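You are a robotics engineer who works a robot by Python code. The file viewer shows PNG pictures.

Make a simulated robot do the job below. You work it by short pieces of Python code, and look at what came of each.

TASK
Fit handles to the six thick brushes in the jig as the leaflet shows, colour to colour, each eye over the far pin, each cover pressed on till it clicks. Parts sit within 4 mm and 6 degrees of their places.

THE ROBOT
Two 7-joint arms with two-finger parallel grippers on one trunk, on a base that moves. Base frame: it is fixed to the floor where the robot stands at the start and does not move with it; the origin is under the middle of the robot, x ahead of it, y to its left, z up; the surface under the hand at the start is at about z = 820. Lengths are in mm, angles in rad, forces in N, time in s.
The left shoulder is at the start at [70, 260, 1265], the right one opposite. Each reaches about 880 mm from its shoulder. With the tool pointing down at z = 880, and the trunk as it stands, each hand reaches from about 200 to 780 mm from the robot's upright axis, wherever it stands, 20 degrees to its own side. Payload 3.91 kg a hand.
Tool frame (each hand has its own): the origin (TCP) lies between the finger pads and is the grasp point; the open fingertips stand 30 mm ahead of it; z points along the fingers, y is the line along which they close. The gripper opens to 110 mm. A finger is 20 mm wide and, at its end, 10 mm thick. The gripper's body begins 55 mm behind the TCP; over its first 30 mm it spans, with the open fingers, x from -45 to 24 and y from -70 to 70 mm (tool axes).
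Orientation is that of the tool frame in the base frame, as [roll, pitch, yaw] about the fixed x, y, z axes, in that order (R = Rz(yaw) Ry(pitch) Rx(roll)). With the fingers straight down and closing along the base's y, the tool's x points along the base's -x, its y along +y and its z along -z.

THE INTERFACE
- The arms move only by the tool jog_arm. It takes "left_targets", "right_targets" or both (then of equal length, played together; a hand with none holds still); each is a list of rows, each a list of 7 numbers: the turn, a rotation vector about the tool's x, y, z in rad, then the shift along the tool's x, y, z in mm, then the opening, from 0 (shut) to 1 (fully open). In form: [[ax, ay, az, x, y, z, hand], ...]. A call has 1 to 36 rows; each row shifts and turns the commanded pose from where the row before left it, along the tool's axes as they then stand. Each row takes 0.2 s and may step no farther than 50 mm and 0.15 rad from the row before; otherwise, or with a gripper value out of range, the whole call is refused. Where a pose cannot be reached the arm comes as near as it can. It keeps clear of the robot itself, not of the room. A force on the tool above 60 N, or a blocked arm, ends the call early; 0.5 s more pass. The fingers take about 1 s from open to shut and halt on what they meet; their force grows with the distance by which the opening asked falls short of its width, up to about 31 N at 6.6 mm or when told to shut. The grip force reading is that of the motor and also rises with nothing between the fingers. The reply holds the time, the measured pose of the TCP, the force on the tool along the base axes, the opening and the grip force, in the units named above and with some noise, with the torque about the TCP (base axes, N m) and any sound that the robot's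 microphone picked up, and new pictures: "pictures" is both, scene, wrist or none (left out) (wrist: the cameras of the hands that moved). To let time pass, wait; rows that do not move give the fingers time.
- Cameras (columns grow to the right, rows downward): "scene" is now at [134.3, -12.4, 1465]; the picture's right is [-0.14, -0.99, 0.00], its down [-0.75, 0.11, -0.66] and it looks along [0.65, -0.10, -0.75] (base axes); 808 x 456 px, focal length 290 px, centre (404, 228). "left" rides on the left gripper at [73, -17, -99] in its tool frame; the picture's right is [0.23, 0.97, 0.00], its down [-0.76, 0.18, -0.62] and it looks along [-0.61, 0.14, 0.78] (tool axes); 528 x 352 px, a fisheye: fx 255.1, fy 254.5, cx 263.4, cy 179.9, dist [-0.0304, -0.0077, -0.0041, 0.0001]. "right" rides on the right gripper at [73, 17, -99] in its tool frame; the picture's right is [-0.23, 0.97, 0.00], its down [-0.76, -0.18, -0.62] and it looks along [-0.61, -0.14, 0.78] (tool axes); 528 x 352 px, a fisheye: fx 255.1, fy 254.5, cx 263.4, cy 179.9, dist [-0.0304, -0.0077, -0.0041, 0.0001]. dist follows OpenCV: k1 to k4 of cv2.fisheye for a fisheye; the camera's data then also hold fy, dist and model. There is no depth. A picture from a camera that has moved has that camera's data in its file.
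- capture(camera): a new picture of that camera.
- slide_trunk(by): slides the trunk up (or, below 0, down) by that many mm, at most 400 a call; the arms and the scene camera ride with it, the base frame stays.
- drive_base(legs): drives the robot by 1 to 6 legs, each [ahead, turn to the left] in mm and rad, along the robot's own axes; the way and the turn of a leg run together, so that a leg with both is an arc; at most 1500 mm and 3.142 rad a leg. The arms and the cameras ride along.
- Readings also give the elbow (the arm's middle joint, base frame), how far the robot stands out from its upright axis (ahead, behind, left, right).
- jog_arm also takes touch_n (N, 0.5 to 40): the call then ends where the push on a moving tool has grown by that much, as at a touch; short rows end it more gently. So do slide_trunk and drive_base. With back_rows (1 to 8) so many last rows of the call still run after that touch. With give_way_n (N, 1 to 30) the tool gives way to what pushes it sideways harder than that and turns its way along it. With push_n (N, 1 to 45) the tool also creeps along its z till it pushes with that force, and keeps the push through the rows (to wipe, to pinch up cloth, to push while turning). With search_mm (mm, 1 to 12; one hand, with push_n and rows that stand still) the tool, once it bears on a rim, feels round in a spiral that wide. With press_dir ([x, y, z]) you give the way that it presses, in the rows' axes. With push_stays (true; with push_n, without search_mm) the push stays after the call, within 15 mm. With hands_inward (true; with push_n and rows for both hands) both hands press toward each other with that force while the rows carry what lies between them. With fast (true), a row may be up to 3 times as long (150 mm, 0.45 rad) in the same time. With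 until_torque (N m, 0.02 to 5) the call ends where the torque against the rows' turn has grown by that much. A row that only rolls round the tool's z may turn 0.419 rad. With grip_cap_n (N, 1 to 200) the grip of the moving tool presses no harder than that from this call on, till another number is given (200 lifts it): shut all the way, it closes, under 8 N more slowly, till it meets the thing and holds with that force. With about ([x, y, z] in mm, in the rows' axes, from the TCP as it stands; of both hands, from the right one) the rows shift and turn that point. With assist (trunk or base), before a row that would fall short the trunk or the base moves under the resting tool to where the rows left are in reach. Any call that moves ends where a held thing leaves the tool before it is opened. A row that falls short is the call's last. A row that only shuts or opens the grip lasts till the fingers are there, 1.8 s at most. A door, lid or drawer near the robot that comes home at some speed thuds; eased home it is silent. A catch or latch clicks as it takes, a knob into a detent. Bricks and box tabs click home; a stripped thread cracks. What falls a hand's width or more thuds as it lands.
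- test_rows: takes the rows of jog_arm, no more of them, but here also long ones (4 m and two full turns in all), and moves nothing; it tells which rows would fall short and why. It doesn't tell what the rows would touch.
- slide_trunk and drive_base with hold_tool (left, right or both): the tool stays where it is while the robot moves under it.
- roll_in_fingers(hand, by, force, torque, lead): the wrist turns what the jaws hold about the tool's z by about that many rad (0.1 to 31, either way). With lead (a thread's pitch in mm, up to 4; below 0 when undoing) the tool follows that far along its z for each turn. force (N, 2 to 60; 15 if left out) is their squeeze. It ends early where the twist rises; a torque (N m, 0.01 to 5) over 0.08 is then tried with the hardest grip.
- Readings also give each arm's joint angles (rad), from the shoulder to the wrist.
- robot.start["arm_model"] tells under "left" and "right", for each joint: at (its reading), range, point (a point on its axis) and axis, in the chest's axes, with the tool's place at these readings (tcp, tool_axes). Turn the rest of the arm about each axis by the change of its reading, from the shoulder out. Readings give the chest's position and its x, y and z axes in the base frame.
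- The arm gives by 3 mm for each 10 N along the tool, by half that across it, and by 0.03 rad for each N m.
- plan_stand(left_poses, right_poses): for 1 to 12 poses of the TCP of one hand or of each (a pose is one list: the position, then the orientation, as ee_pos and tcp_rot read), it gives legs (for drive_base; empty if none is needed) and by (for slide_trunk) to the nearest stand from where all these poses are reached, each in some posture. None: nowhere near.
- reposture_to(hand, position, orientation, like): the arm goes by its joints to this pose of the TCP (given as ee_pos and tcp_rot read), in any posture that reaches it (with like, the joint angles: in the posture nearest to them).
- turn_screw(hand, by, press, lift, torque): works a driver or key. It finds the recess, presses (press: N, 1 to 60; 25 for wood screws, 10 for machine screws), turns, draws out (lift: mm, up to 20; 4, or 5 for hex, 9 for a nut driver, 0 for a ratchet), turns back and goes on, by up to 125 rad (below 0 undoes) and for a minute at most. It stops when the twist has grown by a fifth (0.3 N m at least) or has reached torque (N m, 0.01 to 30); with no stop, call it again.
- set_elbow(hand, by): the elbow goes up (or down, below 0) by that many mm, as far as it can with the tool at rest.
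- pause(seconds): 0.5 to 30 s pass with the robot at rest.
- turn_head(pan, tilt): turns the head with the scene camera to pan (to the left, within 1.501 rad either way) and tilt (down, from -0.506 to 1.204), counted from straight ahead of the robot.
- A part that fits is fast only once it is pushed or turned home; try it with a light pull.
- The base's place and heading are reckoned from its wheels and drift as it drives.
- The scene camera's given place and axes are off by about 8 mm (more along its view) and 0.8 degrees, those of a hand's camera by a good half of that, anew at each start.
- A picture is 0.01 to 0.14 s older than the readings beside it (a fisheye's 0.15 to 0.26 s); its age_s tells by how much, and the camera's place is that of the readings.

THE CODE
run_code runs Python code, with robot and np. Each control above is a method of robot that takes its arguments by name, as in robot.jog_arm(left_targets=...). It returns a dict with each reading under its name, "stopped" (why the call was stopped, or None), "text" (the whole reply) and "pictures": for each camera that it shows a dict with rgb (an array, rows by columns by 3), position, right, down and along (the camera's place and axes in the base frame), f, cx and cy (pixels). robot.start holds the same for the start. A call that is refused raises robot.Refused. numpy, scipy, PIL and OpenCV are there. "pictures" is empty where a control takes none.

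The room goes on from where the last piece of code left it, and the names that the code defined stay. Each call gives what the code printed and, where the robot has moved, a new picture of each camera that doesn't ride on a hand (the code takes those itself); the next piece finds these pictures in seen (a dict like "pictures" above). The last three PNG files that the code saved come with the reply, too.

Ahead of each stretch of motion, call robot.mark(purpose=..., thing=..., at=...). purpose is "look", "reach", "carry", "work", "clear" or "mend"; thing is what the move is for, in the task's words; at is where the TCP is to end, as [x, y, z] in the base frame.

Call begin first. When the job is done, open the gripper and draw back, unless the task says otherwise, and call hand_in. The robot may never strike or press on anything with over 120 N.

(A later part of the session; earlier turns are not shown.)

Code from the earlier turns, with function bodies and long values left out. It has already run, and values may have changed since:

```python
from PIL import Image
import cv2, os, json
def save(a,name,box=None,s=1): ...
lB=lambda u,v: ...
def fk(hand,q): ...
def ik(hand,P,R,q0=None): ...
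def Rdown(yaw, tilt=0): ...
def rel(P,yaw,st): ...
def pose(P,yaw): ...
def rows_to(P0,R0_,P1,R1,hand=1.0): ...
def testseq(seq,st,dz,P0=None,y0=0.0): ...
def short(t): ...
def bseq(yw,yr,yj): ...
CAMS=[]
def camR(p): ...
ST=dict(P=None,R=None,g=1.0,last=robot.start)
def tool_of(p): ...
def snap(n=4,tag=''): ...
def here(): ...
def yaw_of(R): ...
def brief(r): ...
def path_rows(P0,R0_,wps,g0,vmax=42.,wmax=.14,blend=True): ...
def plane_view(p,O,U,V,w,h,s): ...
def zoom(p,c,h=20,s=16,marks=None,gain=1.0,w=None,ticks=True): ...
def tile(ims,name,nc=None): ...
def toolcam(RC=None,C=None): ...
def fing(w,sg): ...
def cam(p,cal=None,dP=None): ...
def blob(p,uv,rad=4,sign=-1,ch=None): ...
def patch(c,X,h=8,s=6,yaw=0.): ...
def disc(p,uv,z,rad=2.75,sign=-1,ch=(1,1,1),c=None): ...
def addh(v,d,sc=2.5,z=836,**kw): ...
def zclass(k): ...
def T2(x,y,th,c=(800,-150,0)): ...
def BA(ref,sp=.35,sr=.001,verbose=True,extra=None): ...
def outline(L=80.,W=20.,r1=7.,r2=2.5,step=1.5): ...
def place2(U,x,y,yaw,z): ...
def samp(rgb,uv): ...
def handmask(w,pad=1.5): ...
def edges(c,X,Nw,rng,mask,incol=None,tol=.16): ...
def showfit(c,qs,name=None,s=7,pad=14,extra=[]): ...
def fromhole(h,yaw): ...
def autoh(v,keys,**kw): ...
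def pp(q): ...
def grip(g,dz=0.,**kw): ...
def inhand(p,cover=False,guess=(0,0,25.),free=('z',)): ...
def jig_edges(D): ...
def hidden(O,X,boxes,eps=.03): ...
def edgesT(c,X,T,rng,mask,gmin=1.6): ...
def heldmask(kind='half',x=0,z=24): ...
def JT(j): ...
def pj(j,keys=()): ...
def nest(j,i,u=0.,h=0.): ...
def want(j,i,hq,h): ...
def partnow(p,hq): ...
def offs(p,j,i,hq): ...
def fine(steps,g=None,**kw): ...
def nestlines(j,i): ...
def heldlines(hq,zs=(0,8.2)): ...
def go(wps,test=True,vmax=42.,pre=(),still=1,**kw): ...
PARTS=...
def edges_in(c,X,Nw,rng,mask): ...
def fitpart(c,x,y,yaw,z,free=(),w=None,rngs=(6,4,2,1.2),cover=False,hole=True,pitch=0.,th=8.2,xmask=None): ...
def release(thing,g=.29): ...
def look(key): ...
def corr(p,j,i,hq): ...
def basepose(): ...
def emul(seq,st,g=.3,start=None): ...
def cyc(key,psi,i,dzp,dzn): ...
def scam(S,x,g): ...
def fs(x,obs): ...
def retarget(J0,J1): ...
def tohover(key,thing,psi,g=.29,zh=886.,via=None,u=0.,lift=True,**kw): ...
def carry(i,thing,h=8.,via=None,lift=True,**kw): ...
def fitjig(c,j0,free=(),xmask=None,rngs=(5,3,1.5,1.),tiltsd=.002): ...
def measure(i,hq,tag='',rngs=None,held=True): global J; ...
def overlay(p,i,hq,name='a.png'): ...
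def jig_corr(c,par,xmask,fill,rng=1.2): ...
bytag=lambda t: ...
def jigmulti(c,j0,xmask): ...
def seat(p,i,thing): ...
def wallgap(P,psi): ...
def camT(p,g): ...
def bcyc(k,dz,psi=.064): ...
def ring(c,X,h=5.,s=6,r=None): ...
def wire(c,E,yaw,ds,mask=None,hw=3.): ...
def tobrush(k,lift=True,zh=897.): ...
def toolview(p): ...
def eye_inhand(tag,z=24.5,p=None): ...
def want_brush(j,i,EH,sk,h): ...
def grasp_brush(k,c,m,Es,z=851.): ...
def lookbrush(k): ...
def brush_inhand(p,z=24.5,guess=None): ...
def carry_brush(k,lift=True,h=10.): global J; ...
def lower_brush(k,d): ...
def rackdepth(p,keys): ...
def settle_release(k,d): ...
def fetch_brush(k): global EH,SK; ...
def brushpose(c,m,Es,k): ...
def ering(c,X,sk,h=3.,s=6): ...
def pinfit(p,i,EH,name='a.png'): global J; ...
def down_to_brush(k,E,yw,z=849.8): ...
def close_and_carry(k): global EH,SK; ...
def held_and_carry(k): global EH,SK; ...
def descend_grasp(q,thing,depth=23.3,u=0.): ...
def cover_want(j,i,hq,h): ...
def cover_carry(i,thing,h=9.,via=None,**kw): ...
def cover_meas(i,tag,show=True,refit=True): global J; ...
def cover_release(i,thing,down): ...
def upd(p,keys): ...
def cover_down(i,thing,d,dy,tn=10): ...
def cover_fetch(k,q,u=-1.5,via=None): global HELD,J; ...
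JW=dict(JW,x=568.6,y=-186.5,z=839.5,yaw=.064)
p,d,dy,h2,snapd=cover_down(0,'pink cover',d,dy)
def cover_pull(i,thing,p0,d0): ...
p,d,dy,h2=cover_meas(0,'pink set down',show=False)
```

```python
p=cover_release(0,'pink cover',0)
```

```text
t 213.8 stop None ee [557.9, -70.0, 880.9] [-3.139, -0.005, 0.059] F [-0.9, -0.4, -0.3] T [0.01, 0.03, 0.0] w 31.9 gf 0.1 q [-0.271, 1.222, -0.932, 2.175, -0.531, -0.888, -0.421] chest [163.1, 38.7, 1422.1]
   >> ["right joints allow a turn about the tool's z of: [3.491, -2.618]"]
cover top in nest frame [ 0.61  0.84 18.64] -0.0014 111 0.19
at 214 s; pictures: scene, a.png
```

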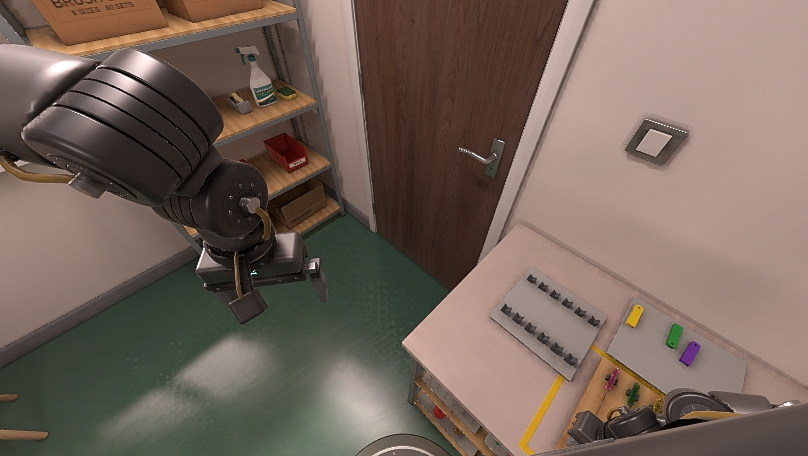

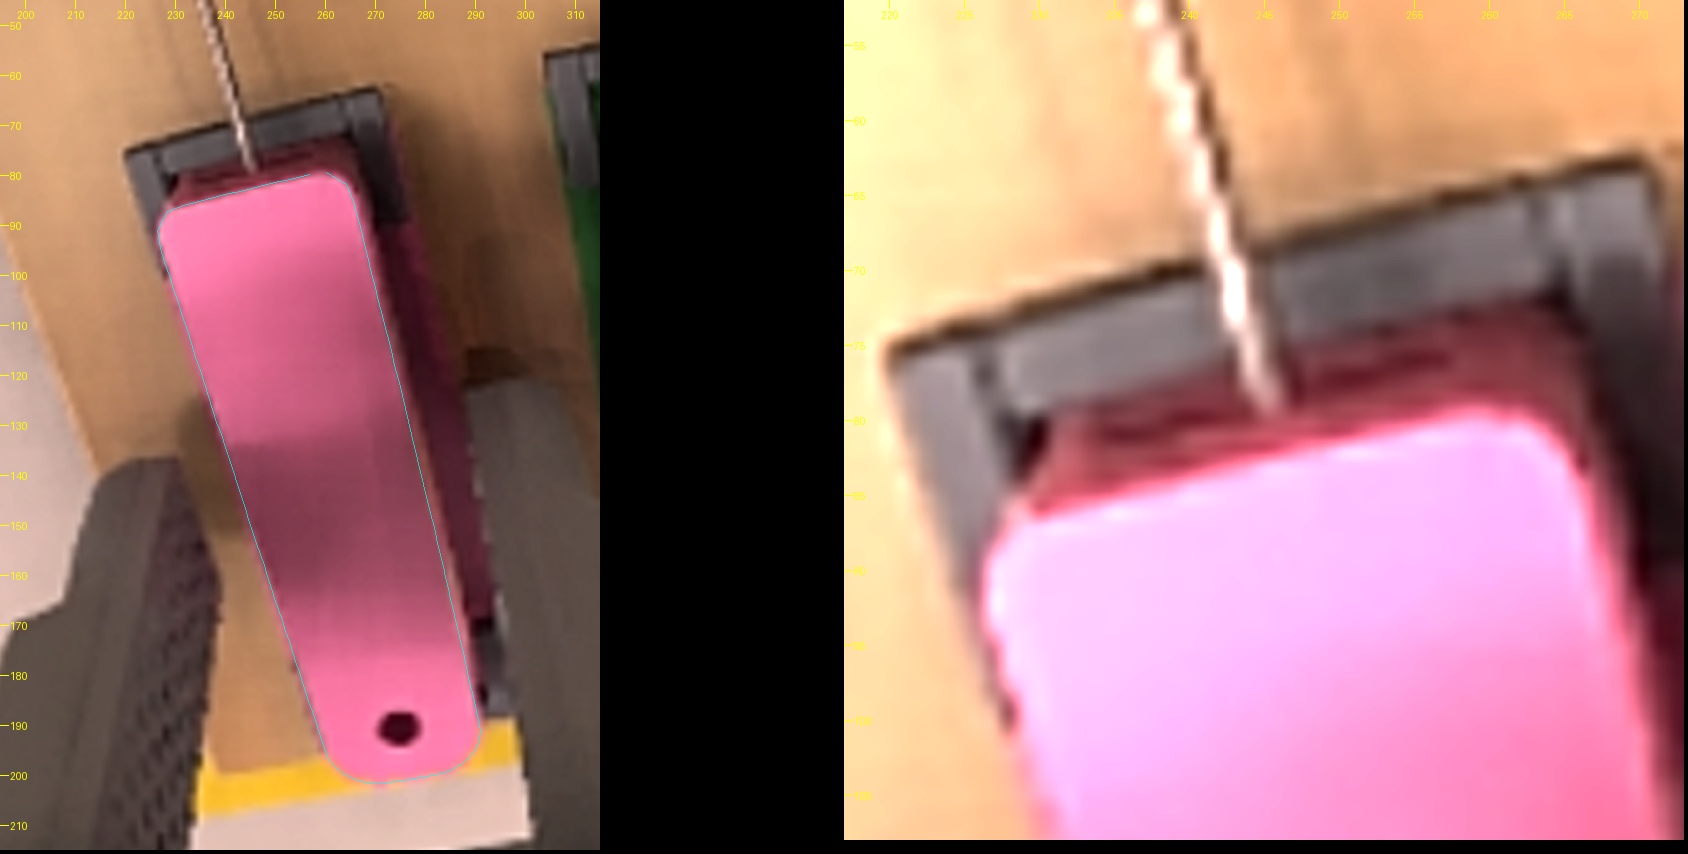

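```python
for tag,i in (('red cover released',4),('teal cover released',3),('pink cover released',0),('pink cover pressed on',0),('pink set down',0),('pink cover pulled',0)):
    q_=[a for a in CAMS if a['tag']==tag][-1]; c=cam(q_); j=jigmulti(c,dict(JW),None); N=nest(j,i)
    f_=fitpart(c,N[0],N[1],j['yaw'],N[2]+17.2,free=('z','pitch'),rngs=(3,2,1.2,1.2)); R,t=JT(j); o=R.T@(np.array([f_['x'],f_['y'],f_['z']])-N)
    P,Rr=tool_of(q_)
    print(tag,o.round(2),'pitch',round(f_['pitch'],4),f_['n'],round(f_['rms'],2),'jig',round(j['z'],2),j['inl'],j['n'],round(j['rms'],2),'cover z below tcp',round(P[2]-f_['z'],2),'tcp z',P[2].round(1),q_['ee'][2])
p=snap(8,'pink look'); save(cv2.resize(p['rgb'],None,fx=2.4,fy=2.4,interpolation=cv2.INTER_CUBIC),'a.png')
```

```text
red cover released [-0.94  0.47 17.05] pitch -0.0029 106 0.15 jig 838.86 140 169 0.2 cover z below tcp 23.11 tcp z 879.0 880.4
teal cover released [ 0.38 -0.51 18.22] pitch 0.0113 104 0.21 jig 840.46 124 146 0.22 cover z below tcp 23.74 tcp z 882.4 882.4
pink cover released [ 0.69  0.79 18.84] pitch 0.0033 112 0.19 jig 839.31 117 172 0.37 cover z below tcp 22.6 tcp z 880.6 880.9
pink cover pressed on [-0.11  0.57 16.86] pitch -0.0008 64 0.13 jig 838.64 118 163 0.27 cover z below tcp 24.13 tcp z 879.9 880.5
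pink set down [ 0.22  0.52 18.26] pitch 0.0028 64 0.12 jig 838.62 121 174 0.33 cover z below tcp 24.24 tcp z 881.1 881.2
pink cover pulled [-0.81  0.65 19.77] pitch 0.0016 63 0.09 jig 839.88 120 178 0.39 cover z below tcp 24.05 tcp z 884.0 884.6
at 214 s; pictures: a.png
```

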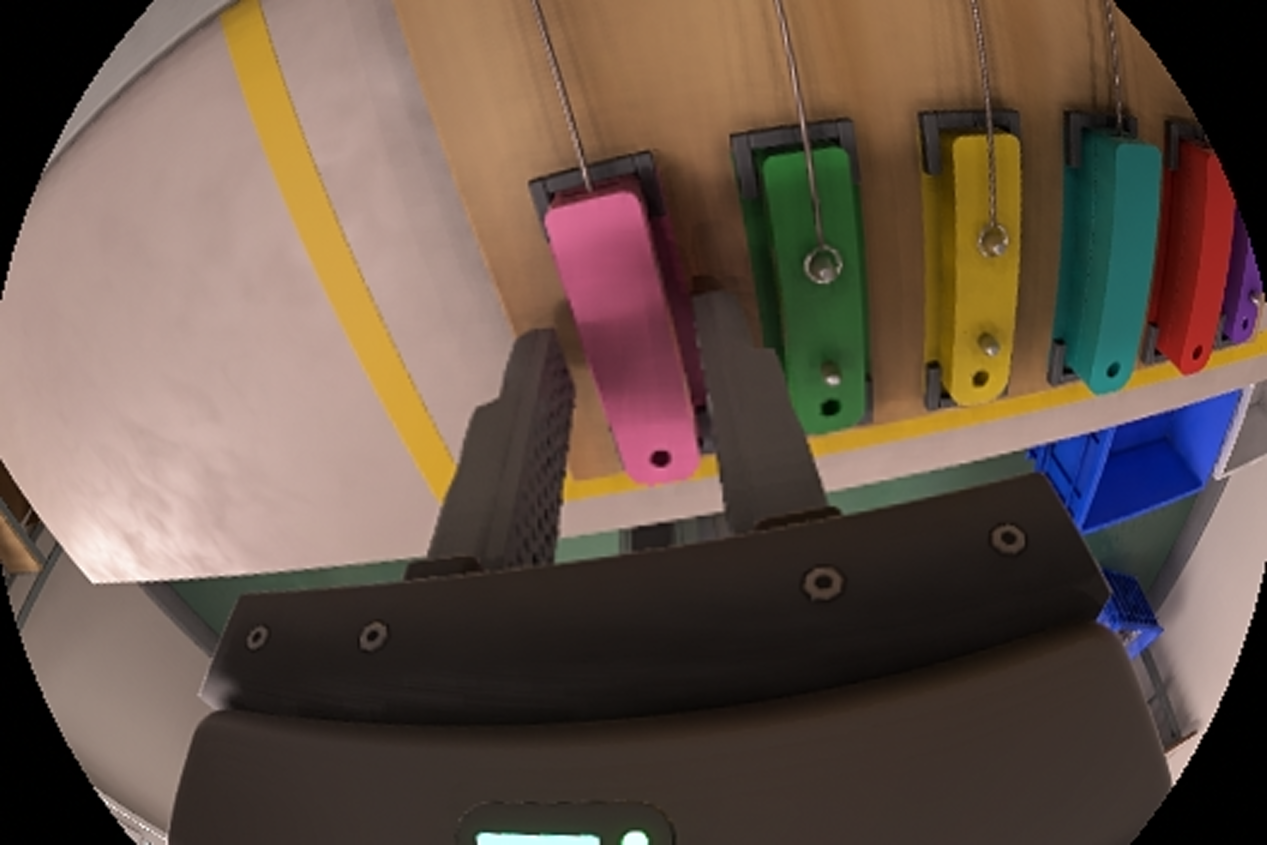

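```python
PARTS['greenC']=(998.0,-127.8,.0636)
p,q=tohover('greenC','green cover',PARTS['greenC'][2]+np.pi,u=-8.)
upd(p,['purpleC','yellowC'])
```

```text
wall gap 24.7
t 217.6 stop None ee [987.6, -128.4, 884.3] [-3.141, 0.003, 0.069] F [0.4, -0.9, -1.2] T [0.01, 0.03, 0.02] w 31.9 gf 0.0 q [0.764, 0.991, -1.805, 0.255, -0.756, 0.675, -1.019] chest [163.4, 38.3, 1421.9]
   >> ["right joints allow a turn about the tool's z of: [4.014, -2.618]"]
   cam-derived [ 989.6 -126.9  885.1] -3.0749 zaxis [-3.8e-03  1.0e-04 -1.0e+00] rows 14
greenC {'x': 998.65, 'y': -126.73, 'yaw': 0.0616, 'z': 834.87, 'pitch': 0.0, 'th': 8.2, 'n': 123.0, 'rms': 0.12, 'hole': 0.08}
purpleC [ 978.729 -171.748    3.074] {'x': 980.47, 'y': -169.57, 'yaw': 3.0757, 'z': 837.3, 'pitch': 0.0, 'th': 8.2, 'n': 74.0, 'rms': 0.13, 'hole': 0.08}
yellowC [979.537 -33.588  -3.091] {'x': 980.97, 'y': -33.12, 'yaw': -3.0902, 'z': 837.3, 'pitch': 0.0, 'th': 8.2, 'n': 123.0, 'rms': 0.11, 'hole': 0.04}
at 218 s; pictures: scene, a.png
```

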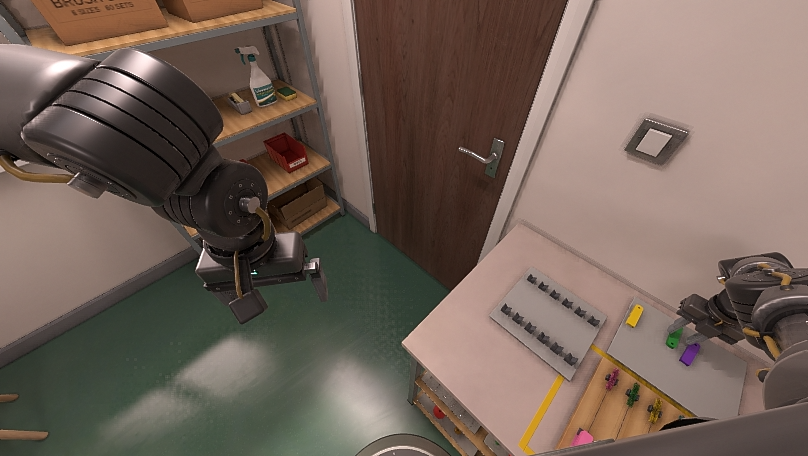

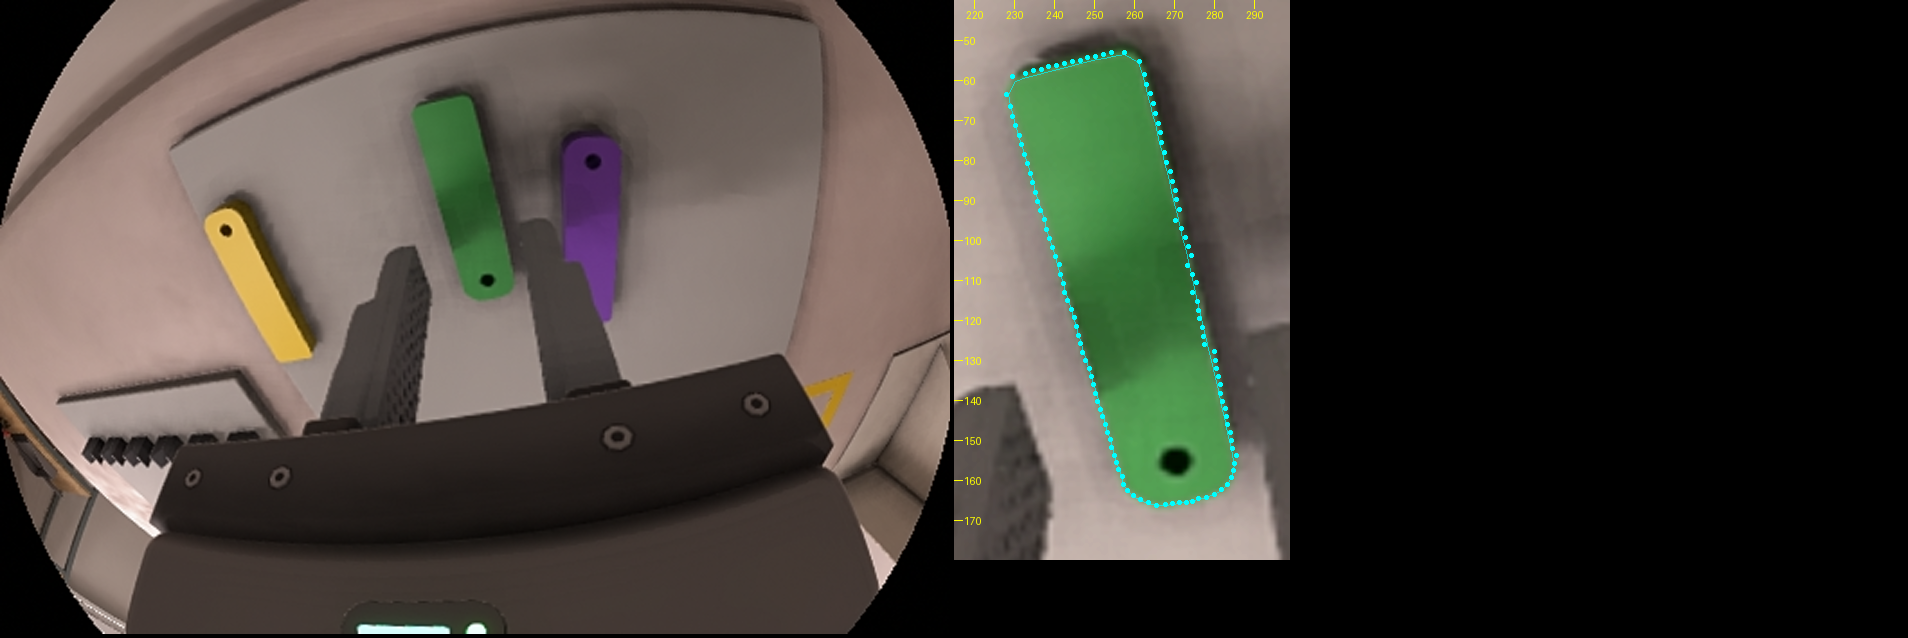

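```python
c=cam(p); q2=fitpart(c,q['x'],q['y'],q['yaw'],836.3,rngs=(2,1.2)); print(pp(q2))
W=np.array([q2['x']-8,q2['y']-.5,836.3+23.8])
for z in (860,855,850,840): print(z,emul([(np.array([W[0],W[1],z]),np.pi+.062,0)],basepose()))
for dz in (0,-25):
    print(dz,'yellow far',emul([(np.array([800,-100,905.]),3.19,dz),(np.array([982,-33,886.]),3.19,dz),(np.array([982,-33,855.]),3.19,dz),(np.array([982,-33,905.]),3.19,dz),(np.array([780,-100,905.]),1.6,dz),(nest(JW,2,0,60),.064,dz),(nest(JW,2,0,34),.064,dz),(nest(JW,2,0,70),.064,dz),(np.array([982,-170,886.]),-.066,dz),(np.array([982,-170,855.]),-.066,dz),(np.array([982,-170,905.]),-.066,dz),(np.array([780,-240,905.]),1.6,dz),(nest(JW,5,0,60),3.2,dz),(nest(JW,5,0,34),3.2,dz)],basepose()))
```

```text
{'x': 999.56, 'y': -126.9, 'yaw': 0.0604, 'z': 836.3, 'pitch': 0.0, 'th': 8.2, 'n': 123.0, 'rms': 0.14, 'hole': 0.08}
860 OK
855 OK
850 OK
840  row 1 (row 1: the arm is stretched; short by 10.0 mm and 0.0 rad; the last pose is in reach with the trunk mo idx [0]
0 yellow far OK
-25 yellow far OK
at 218 s; pictures: scene
```

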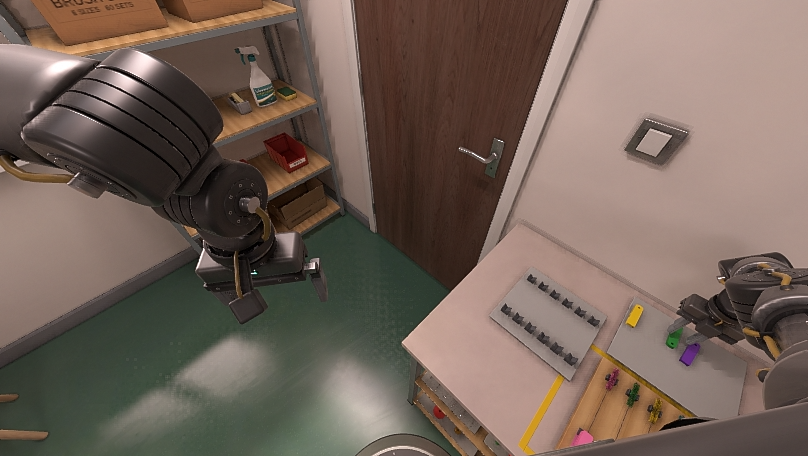

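```python
robot.mark(purpose='reach',thing='green cover',at=W.tolist())
r=brief(robot.slide_trunk(by=-22.))
p=snap(6,'round green cover'); c=cam(p); q=fitpart(c,q2['x'],q2['y'],q2['yaw'],836.3,free=('z',),rngs=(4,2,1.2)); print(pp(q),tool_of(p)[0].round(1))
tile([cv2.resize(p['rgb'],None,fx=1.8,fy=1.8,interpolation=cv2.INTER_CUBIC),showfit(c,[q],None,4)],'a.png',2)
```

```text
t 218.6 stop None ee [986.3, -127.5, 862.7] [-3.141, 0.001, 0.069] F [0.1, -0.3, 0.4] T [0.02, 0.0, -0.02] w 31.9 gf 0.1 q [0.761, 0.991, -1.803, 0.257, -0.75, 0.674, -1.016] chest [161.6, 38.3, 1400.4]
{'x': 997.38, 'y': -127.12, 'yaw': 0.0625, 'z': 835.76, 'pitch': 0.0, 'th': 8.2, 'n': 121.0, 'rms': 0.14, 'hole': 0.04} [ 988.2 -127.7  861.8]
at 219 s; pictures: scene, a.png
```

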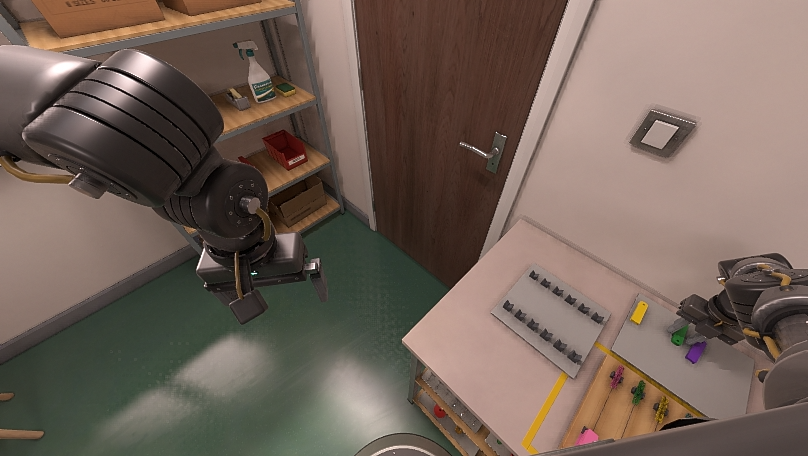

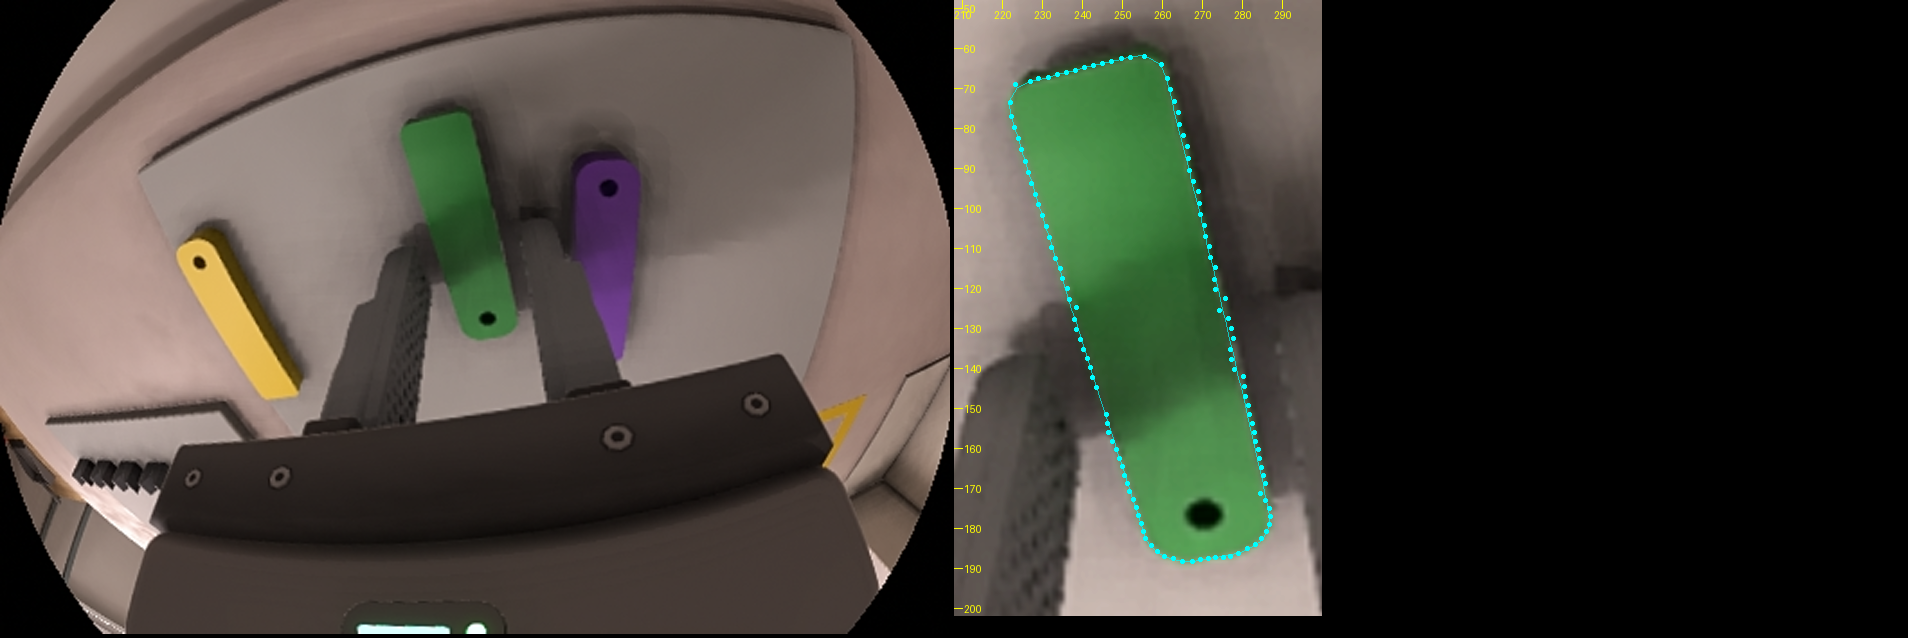

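```python
robot.mark(purpose='reach',thing='green cover',at=(here()[0]-[0,0,2]).tolist())
fine([(0,0,-2.,0,.25),(0,0,0,0,0.)])
p=snap(6,'held green cover'); hq,c=inhand(p,guess=(9,0,24)); print('in hand',pp(hq))
assert 18<p['w']<20.5 and hq['rms']<.35 and abs(hq['y'])<.6 and abs(hq['yaw'])<.015 and 21.5<-hq['z']<26.5
HELD=dict(x=hq['x'],y=0.,z=hq['z'],yaw=0.); del PARTS['greenC']
r=cover_carry(1,'green cover',h=10.2); assert r and not r['stopped']
J=dict(JW); p,d,dy,h2=cover_meas(1,'green cover over half')
save(cv2.resize(p['rgb'],None,fx=2.4,fy=2.4,interpolation=cv2.INTER_CUBIC),'b.png')
```

```text
t 219.3 stop None ee [986.8, -128.6, 860.2] [-3.141, 0.001, 0.069] F [0.1, -0.6, -0.6] T [0.03, -0.02, -0.01] w 19.5 gf 30.7 q [0.763, 1.0, -1.82, 0.279, -0.728, 0.672, -0.99] chest [162.8, 38.4, 1399.8]
   >> ["right joints allow a turn about the tool's z of: [4.014, -2.618]"]
in hand {'x': 10.08, 'y': 0.06, 'yaw': 0.0099, 'z': -23.17, 'pitch': 0.0, 'th': 8.3, 'n': 77.0, 'rms': 0.12, 'hole': 0.06}
wall gap 25.6
t 222.5 stop None ee [552.6, -118.3, 888.0] [3.14, 0.001, 0.069] F [-0.4, -0.6, 0.1] T [-0.02, -0.04, -0.03] w 19.5 gf 31.4 q [0.206, 1.388, -1.759, 2.25, -0.033, -0.857, -0.579] chest [163.4, 39.2, 1402.1]
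   >> ["right joints allow a turn about the tool's z of: [3.491, -2.443]"]
   cam-derived [ 553.2 -117.9  886.8] -3.0753 zaxis [-0.001  -0.0014 -1.    ] rows 14
held {'x': 10.1, 'y': 0.25, 'yaw': 0.0067, 'z': -23.63, 'pitch': 0.0, 'th': 8.3, 'n': 67.0, 'rms': 0.17, 'hole': 0.05}
{'x': 568.36, 'y': -186.51, 'z': 838.62, 'yaw': 0.0638, 'rx': 0.0013, 'ry': -0.0014, 'n': 166.0, 'rms': 0.28, 'inl': 119.0} cover-half [-0.26 -0.49  8.46] 0.0014
at 223 s; pictures: scene, a.png, b.png
```

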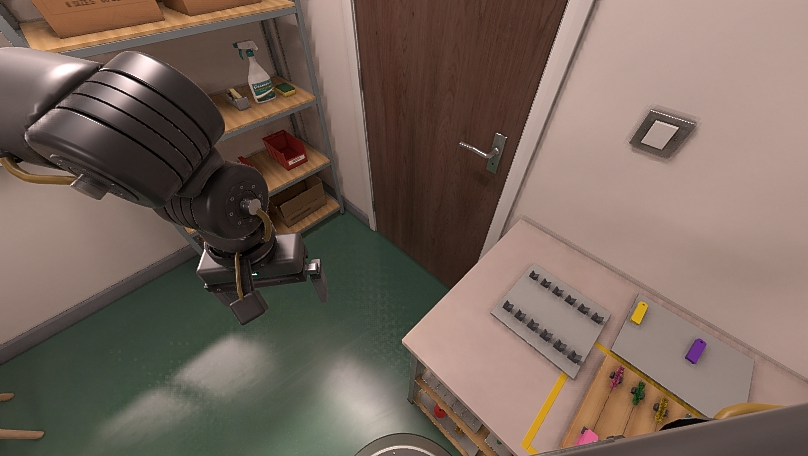

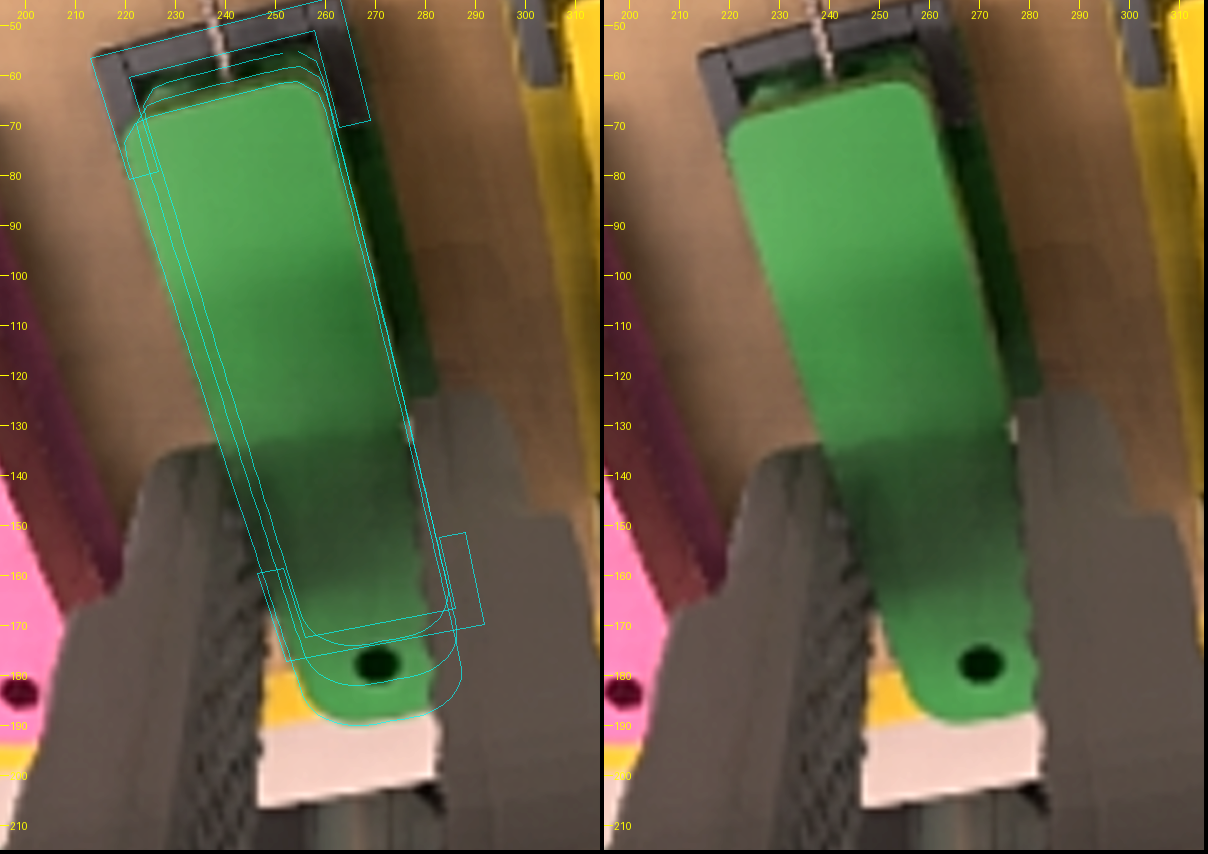

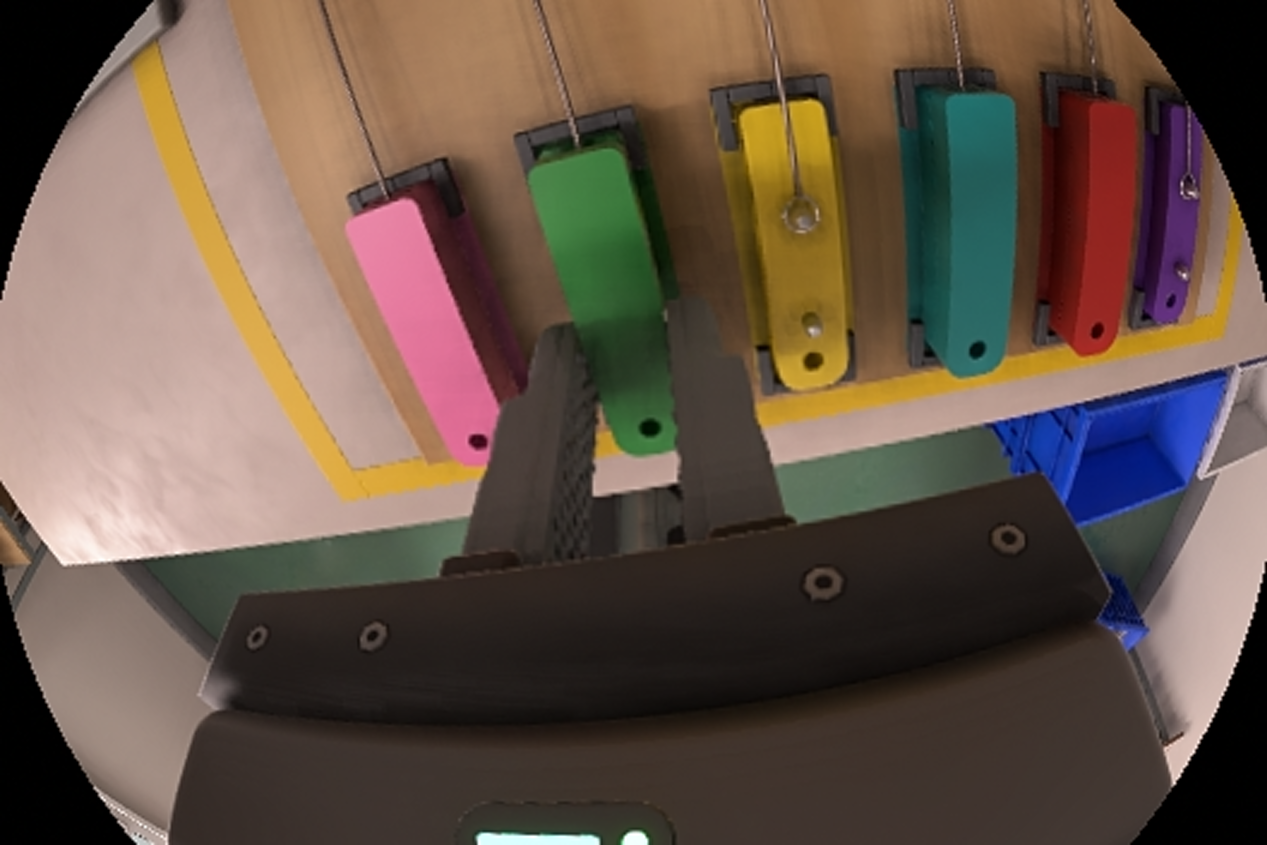

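```python
p,d,dy,h2,snapd=cover_down(1,'green cover',d+[0,.15,0],dy+.004); print(snapd)
```

```text
t 224.3 stop stopped in row 6 (right hand): the force on the tool changed by as much as was asked; the commanded pose now lies on the row's line, as far along as the tool got ee [552.5, -118.8, 880.5] [-3.141, 0.001, 0.069] F [0.3, -1.1, 0.6] T [-0.03, -0.01, 0.0] w 19.5 gf 30.6 q [0.201, 1.372, -1.754, 2.227, -0.033, -0.85, -0.579] chest [162.9, 39.0, 1401.9]
   >> ["right joints allow a turn about the tool's z of: [3.491, -2.443]", 'heard: snap', "stopped in row 6 (right hand): the force on the tool changed by as much as was asked; the commanded pose now lies on the row's line, as far along as the tool got"]
held {'x': 10.09, 'y': 0.2, 'yaw': 0.0055, 'z': -23.63, 'pitch': 0.0, 'th': 8.3, 'n': 70.0, 'rms': 0.14, 'hole': 0.08}
{'x': 567.65, 'y': -185.86, 'z': 839.51, 'yaw': 0.0644, 'rx': 0.0016, 'ry': -0.0003, 'n': 164.0, 'rms': 0.3, 'inl': 116.0} cover-half [-0.27  0.2   1.25] 0.0018
True
at 224 s; pictures: scene, a.png
```

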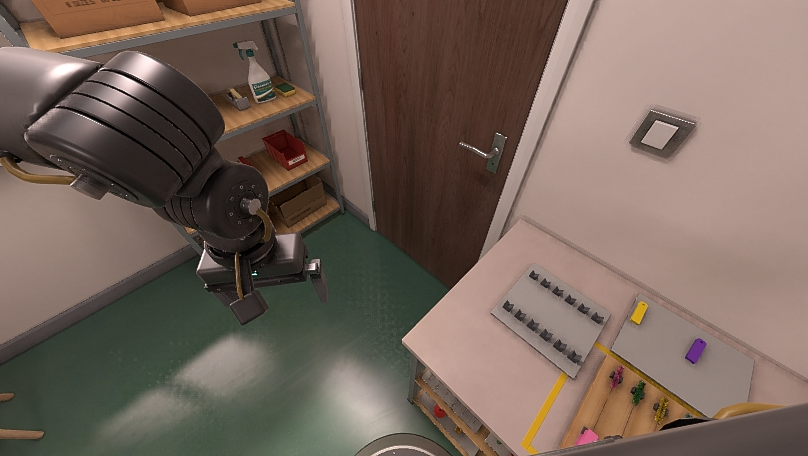

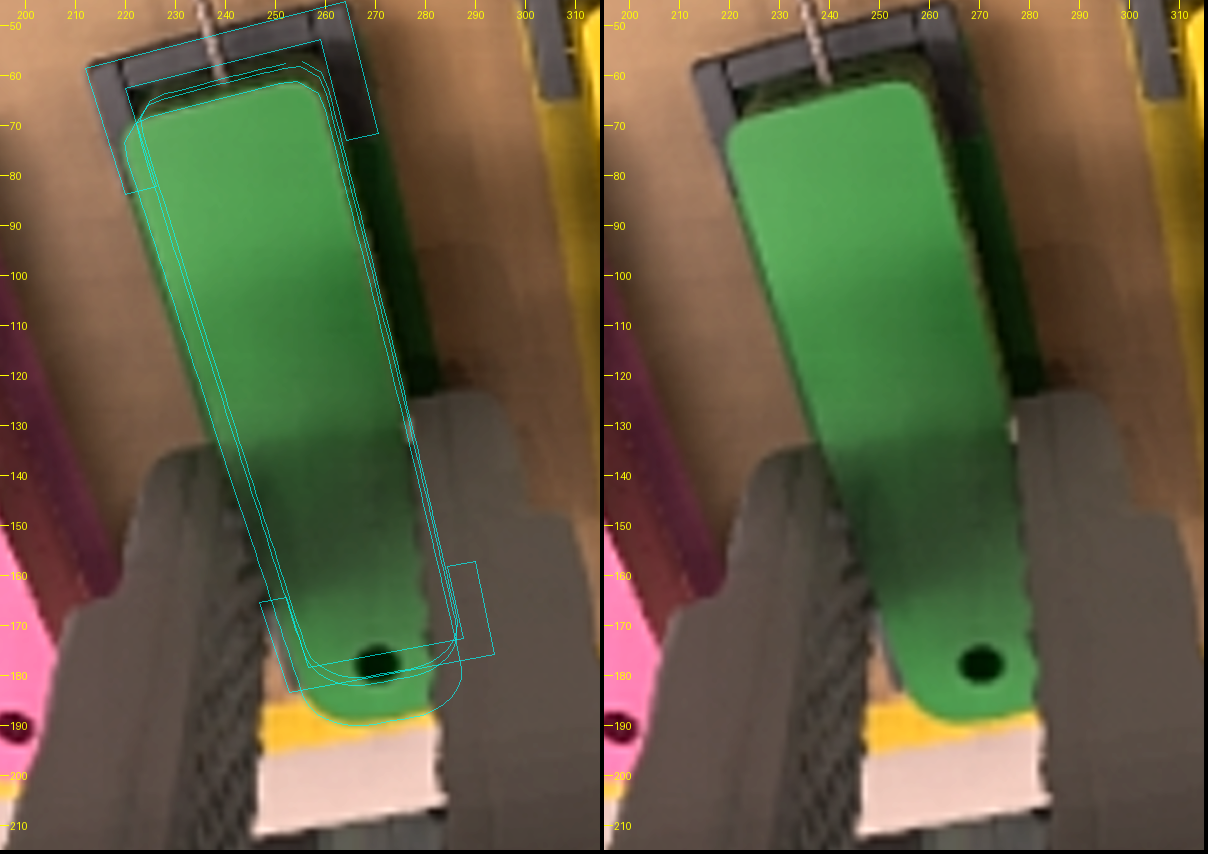

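```python
def cover_pull(i,thing,p0,d0,ce=(245,78)):
    up=float(np.clip(3.1-d0[2],1.2,2.1))+.15*max(0,ST['last']['right_contact_force'][2])
    robot.mark(purpose='work',thing=thing,at=(here()[0]+[0,0,2]).tolist())
    fine([(0,0,up,0),(0,0,0,0)])
    p,d,dy,h2=cover_meas(i,thing+' pulled',show=False)
    g=150/np.percentile(p['rgb'][ce[1]-8:ce[1]+6,ce[0]-13:ce[0]+17].max(2),50)
    tile([zoom(p0,ce,24,13,[],min(g,3)),zoom(p,ce,24,13,[],min(g,3))],'b.png',2); return p,d
p,d=cover_pull(1,'green cover',p,d,(240,61))
```

```text
t 224.9 stop None ee [551.0, -118.4, 882.2] [-3.141, 0.001, 0.069] F [0.1, -0.1, -0.9] T [-0.01, 0.0, -0.02] w 19.5 gf 30.3 q [0.201, 1.375, -1.754, 2.231, -0.033, -0.85, -0.579] chest [163.0, 39.1, 1402.0]
   >> ["right joints allow a turn about the tool's z of: [3.491, -2.443]"]
held {'x': 10.09, 'y': 0.19, 'yaw': 0.0057, 'z': -23.63, 'pitch': 0.0, 'th': 8.3, 'n': 68.0, 'rms': 0.13, 'hole': 0.07}
{'x': 568.4, 'y': -186.58, 'z': 839.7, 'yaw': 0.064, 'rx': -0.0005, 'ry': -0.0012, 'n': 159.0, 'rms': 0.26, 'inl': 121.0} cover-half [-0.44 -0.01  1.84] 0.0024
at 225 s; pictures: scene, b.png
```

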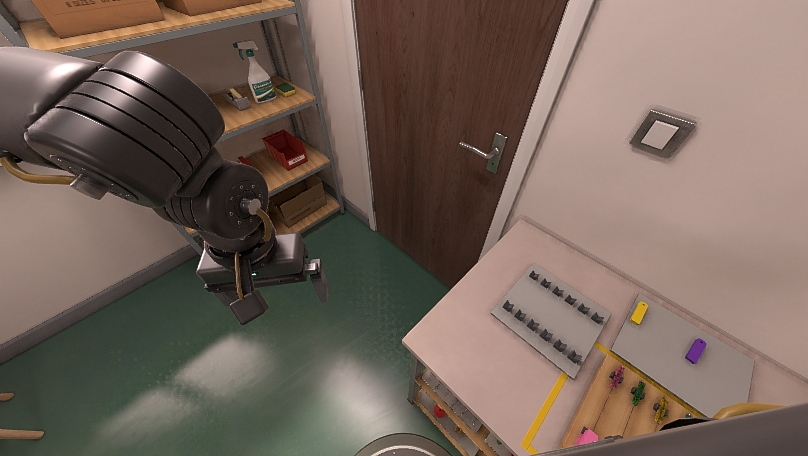

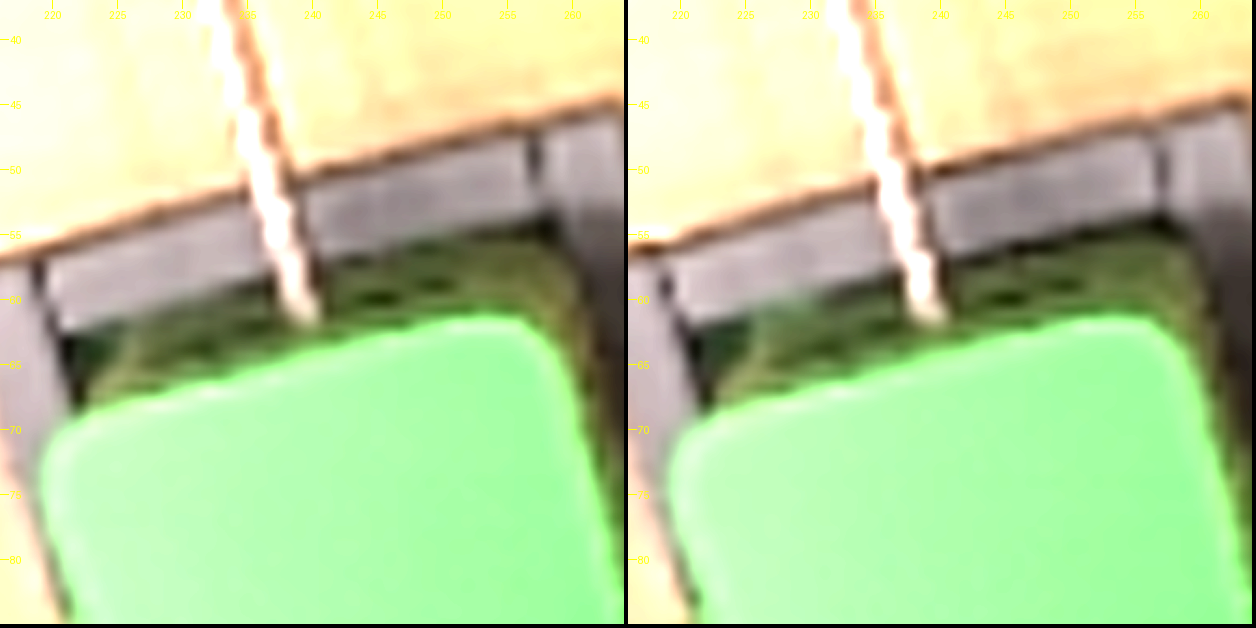

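```python
p=cover_release(1,'green cover',1.3)
Image.open('a.png').save('b.png')
PARTS['yellowC']=(979.8,-33.3,-3.091)
p,q=tohover('yellowC','yellow cover',3.192,u=0.)
```

```text
t 225.8 stop None ee [550.9, -117.3, 880.7] [3.141, 0.003, 0.06] F [0.4, -0.3, -0.2] T [0.0, -0.01, 0.01] w 32.4 gf 0.1 q [0.201, 1.374, -1.754, 2.227, -0.033, -0.848, -0.571] chest [163.1, 38.9, 1402.0]
   >> ["right joints allow a turn about the tool's z of: [3.491, -2.443]"]
cover top in nest frame [-0.43 -0.23 17.31] 0.005 113 0.15
wall gap 28.8
t 229.0 stop None ee [978.5, -34.0, 888.5] [-3.141, -0.003, 0.058] F [-0.7, 0.2, 0.7] T [0.02, 0.03, 0.02] w 32.4 gf 0.1 q [0.883, 1.066, -1.504, 0.606, -0.979, 0.241, -1.026] chest [163.0, 37.4, 1403.2]
   >> ["right joints allow a turn about the tool's z of: [4.712, -2.618]"]
   cam-derived [979.5 -33.8 887.8] -3.0866 zaxis [ 0.0035  0.0022 -1.    ] rows 14
yellowC {'x': 979.62, 'y': -33.58, 'yaw': -3.0949, 'z': 836.58, 'pitch': 0.0, 'th': 8.2, 'n': 123.0, 'rms': 0.11, 'hole': 0.05}
at 229 s; pictures: scene, b.png, a.png
```

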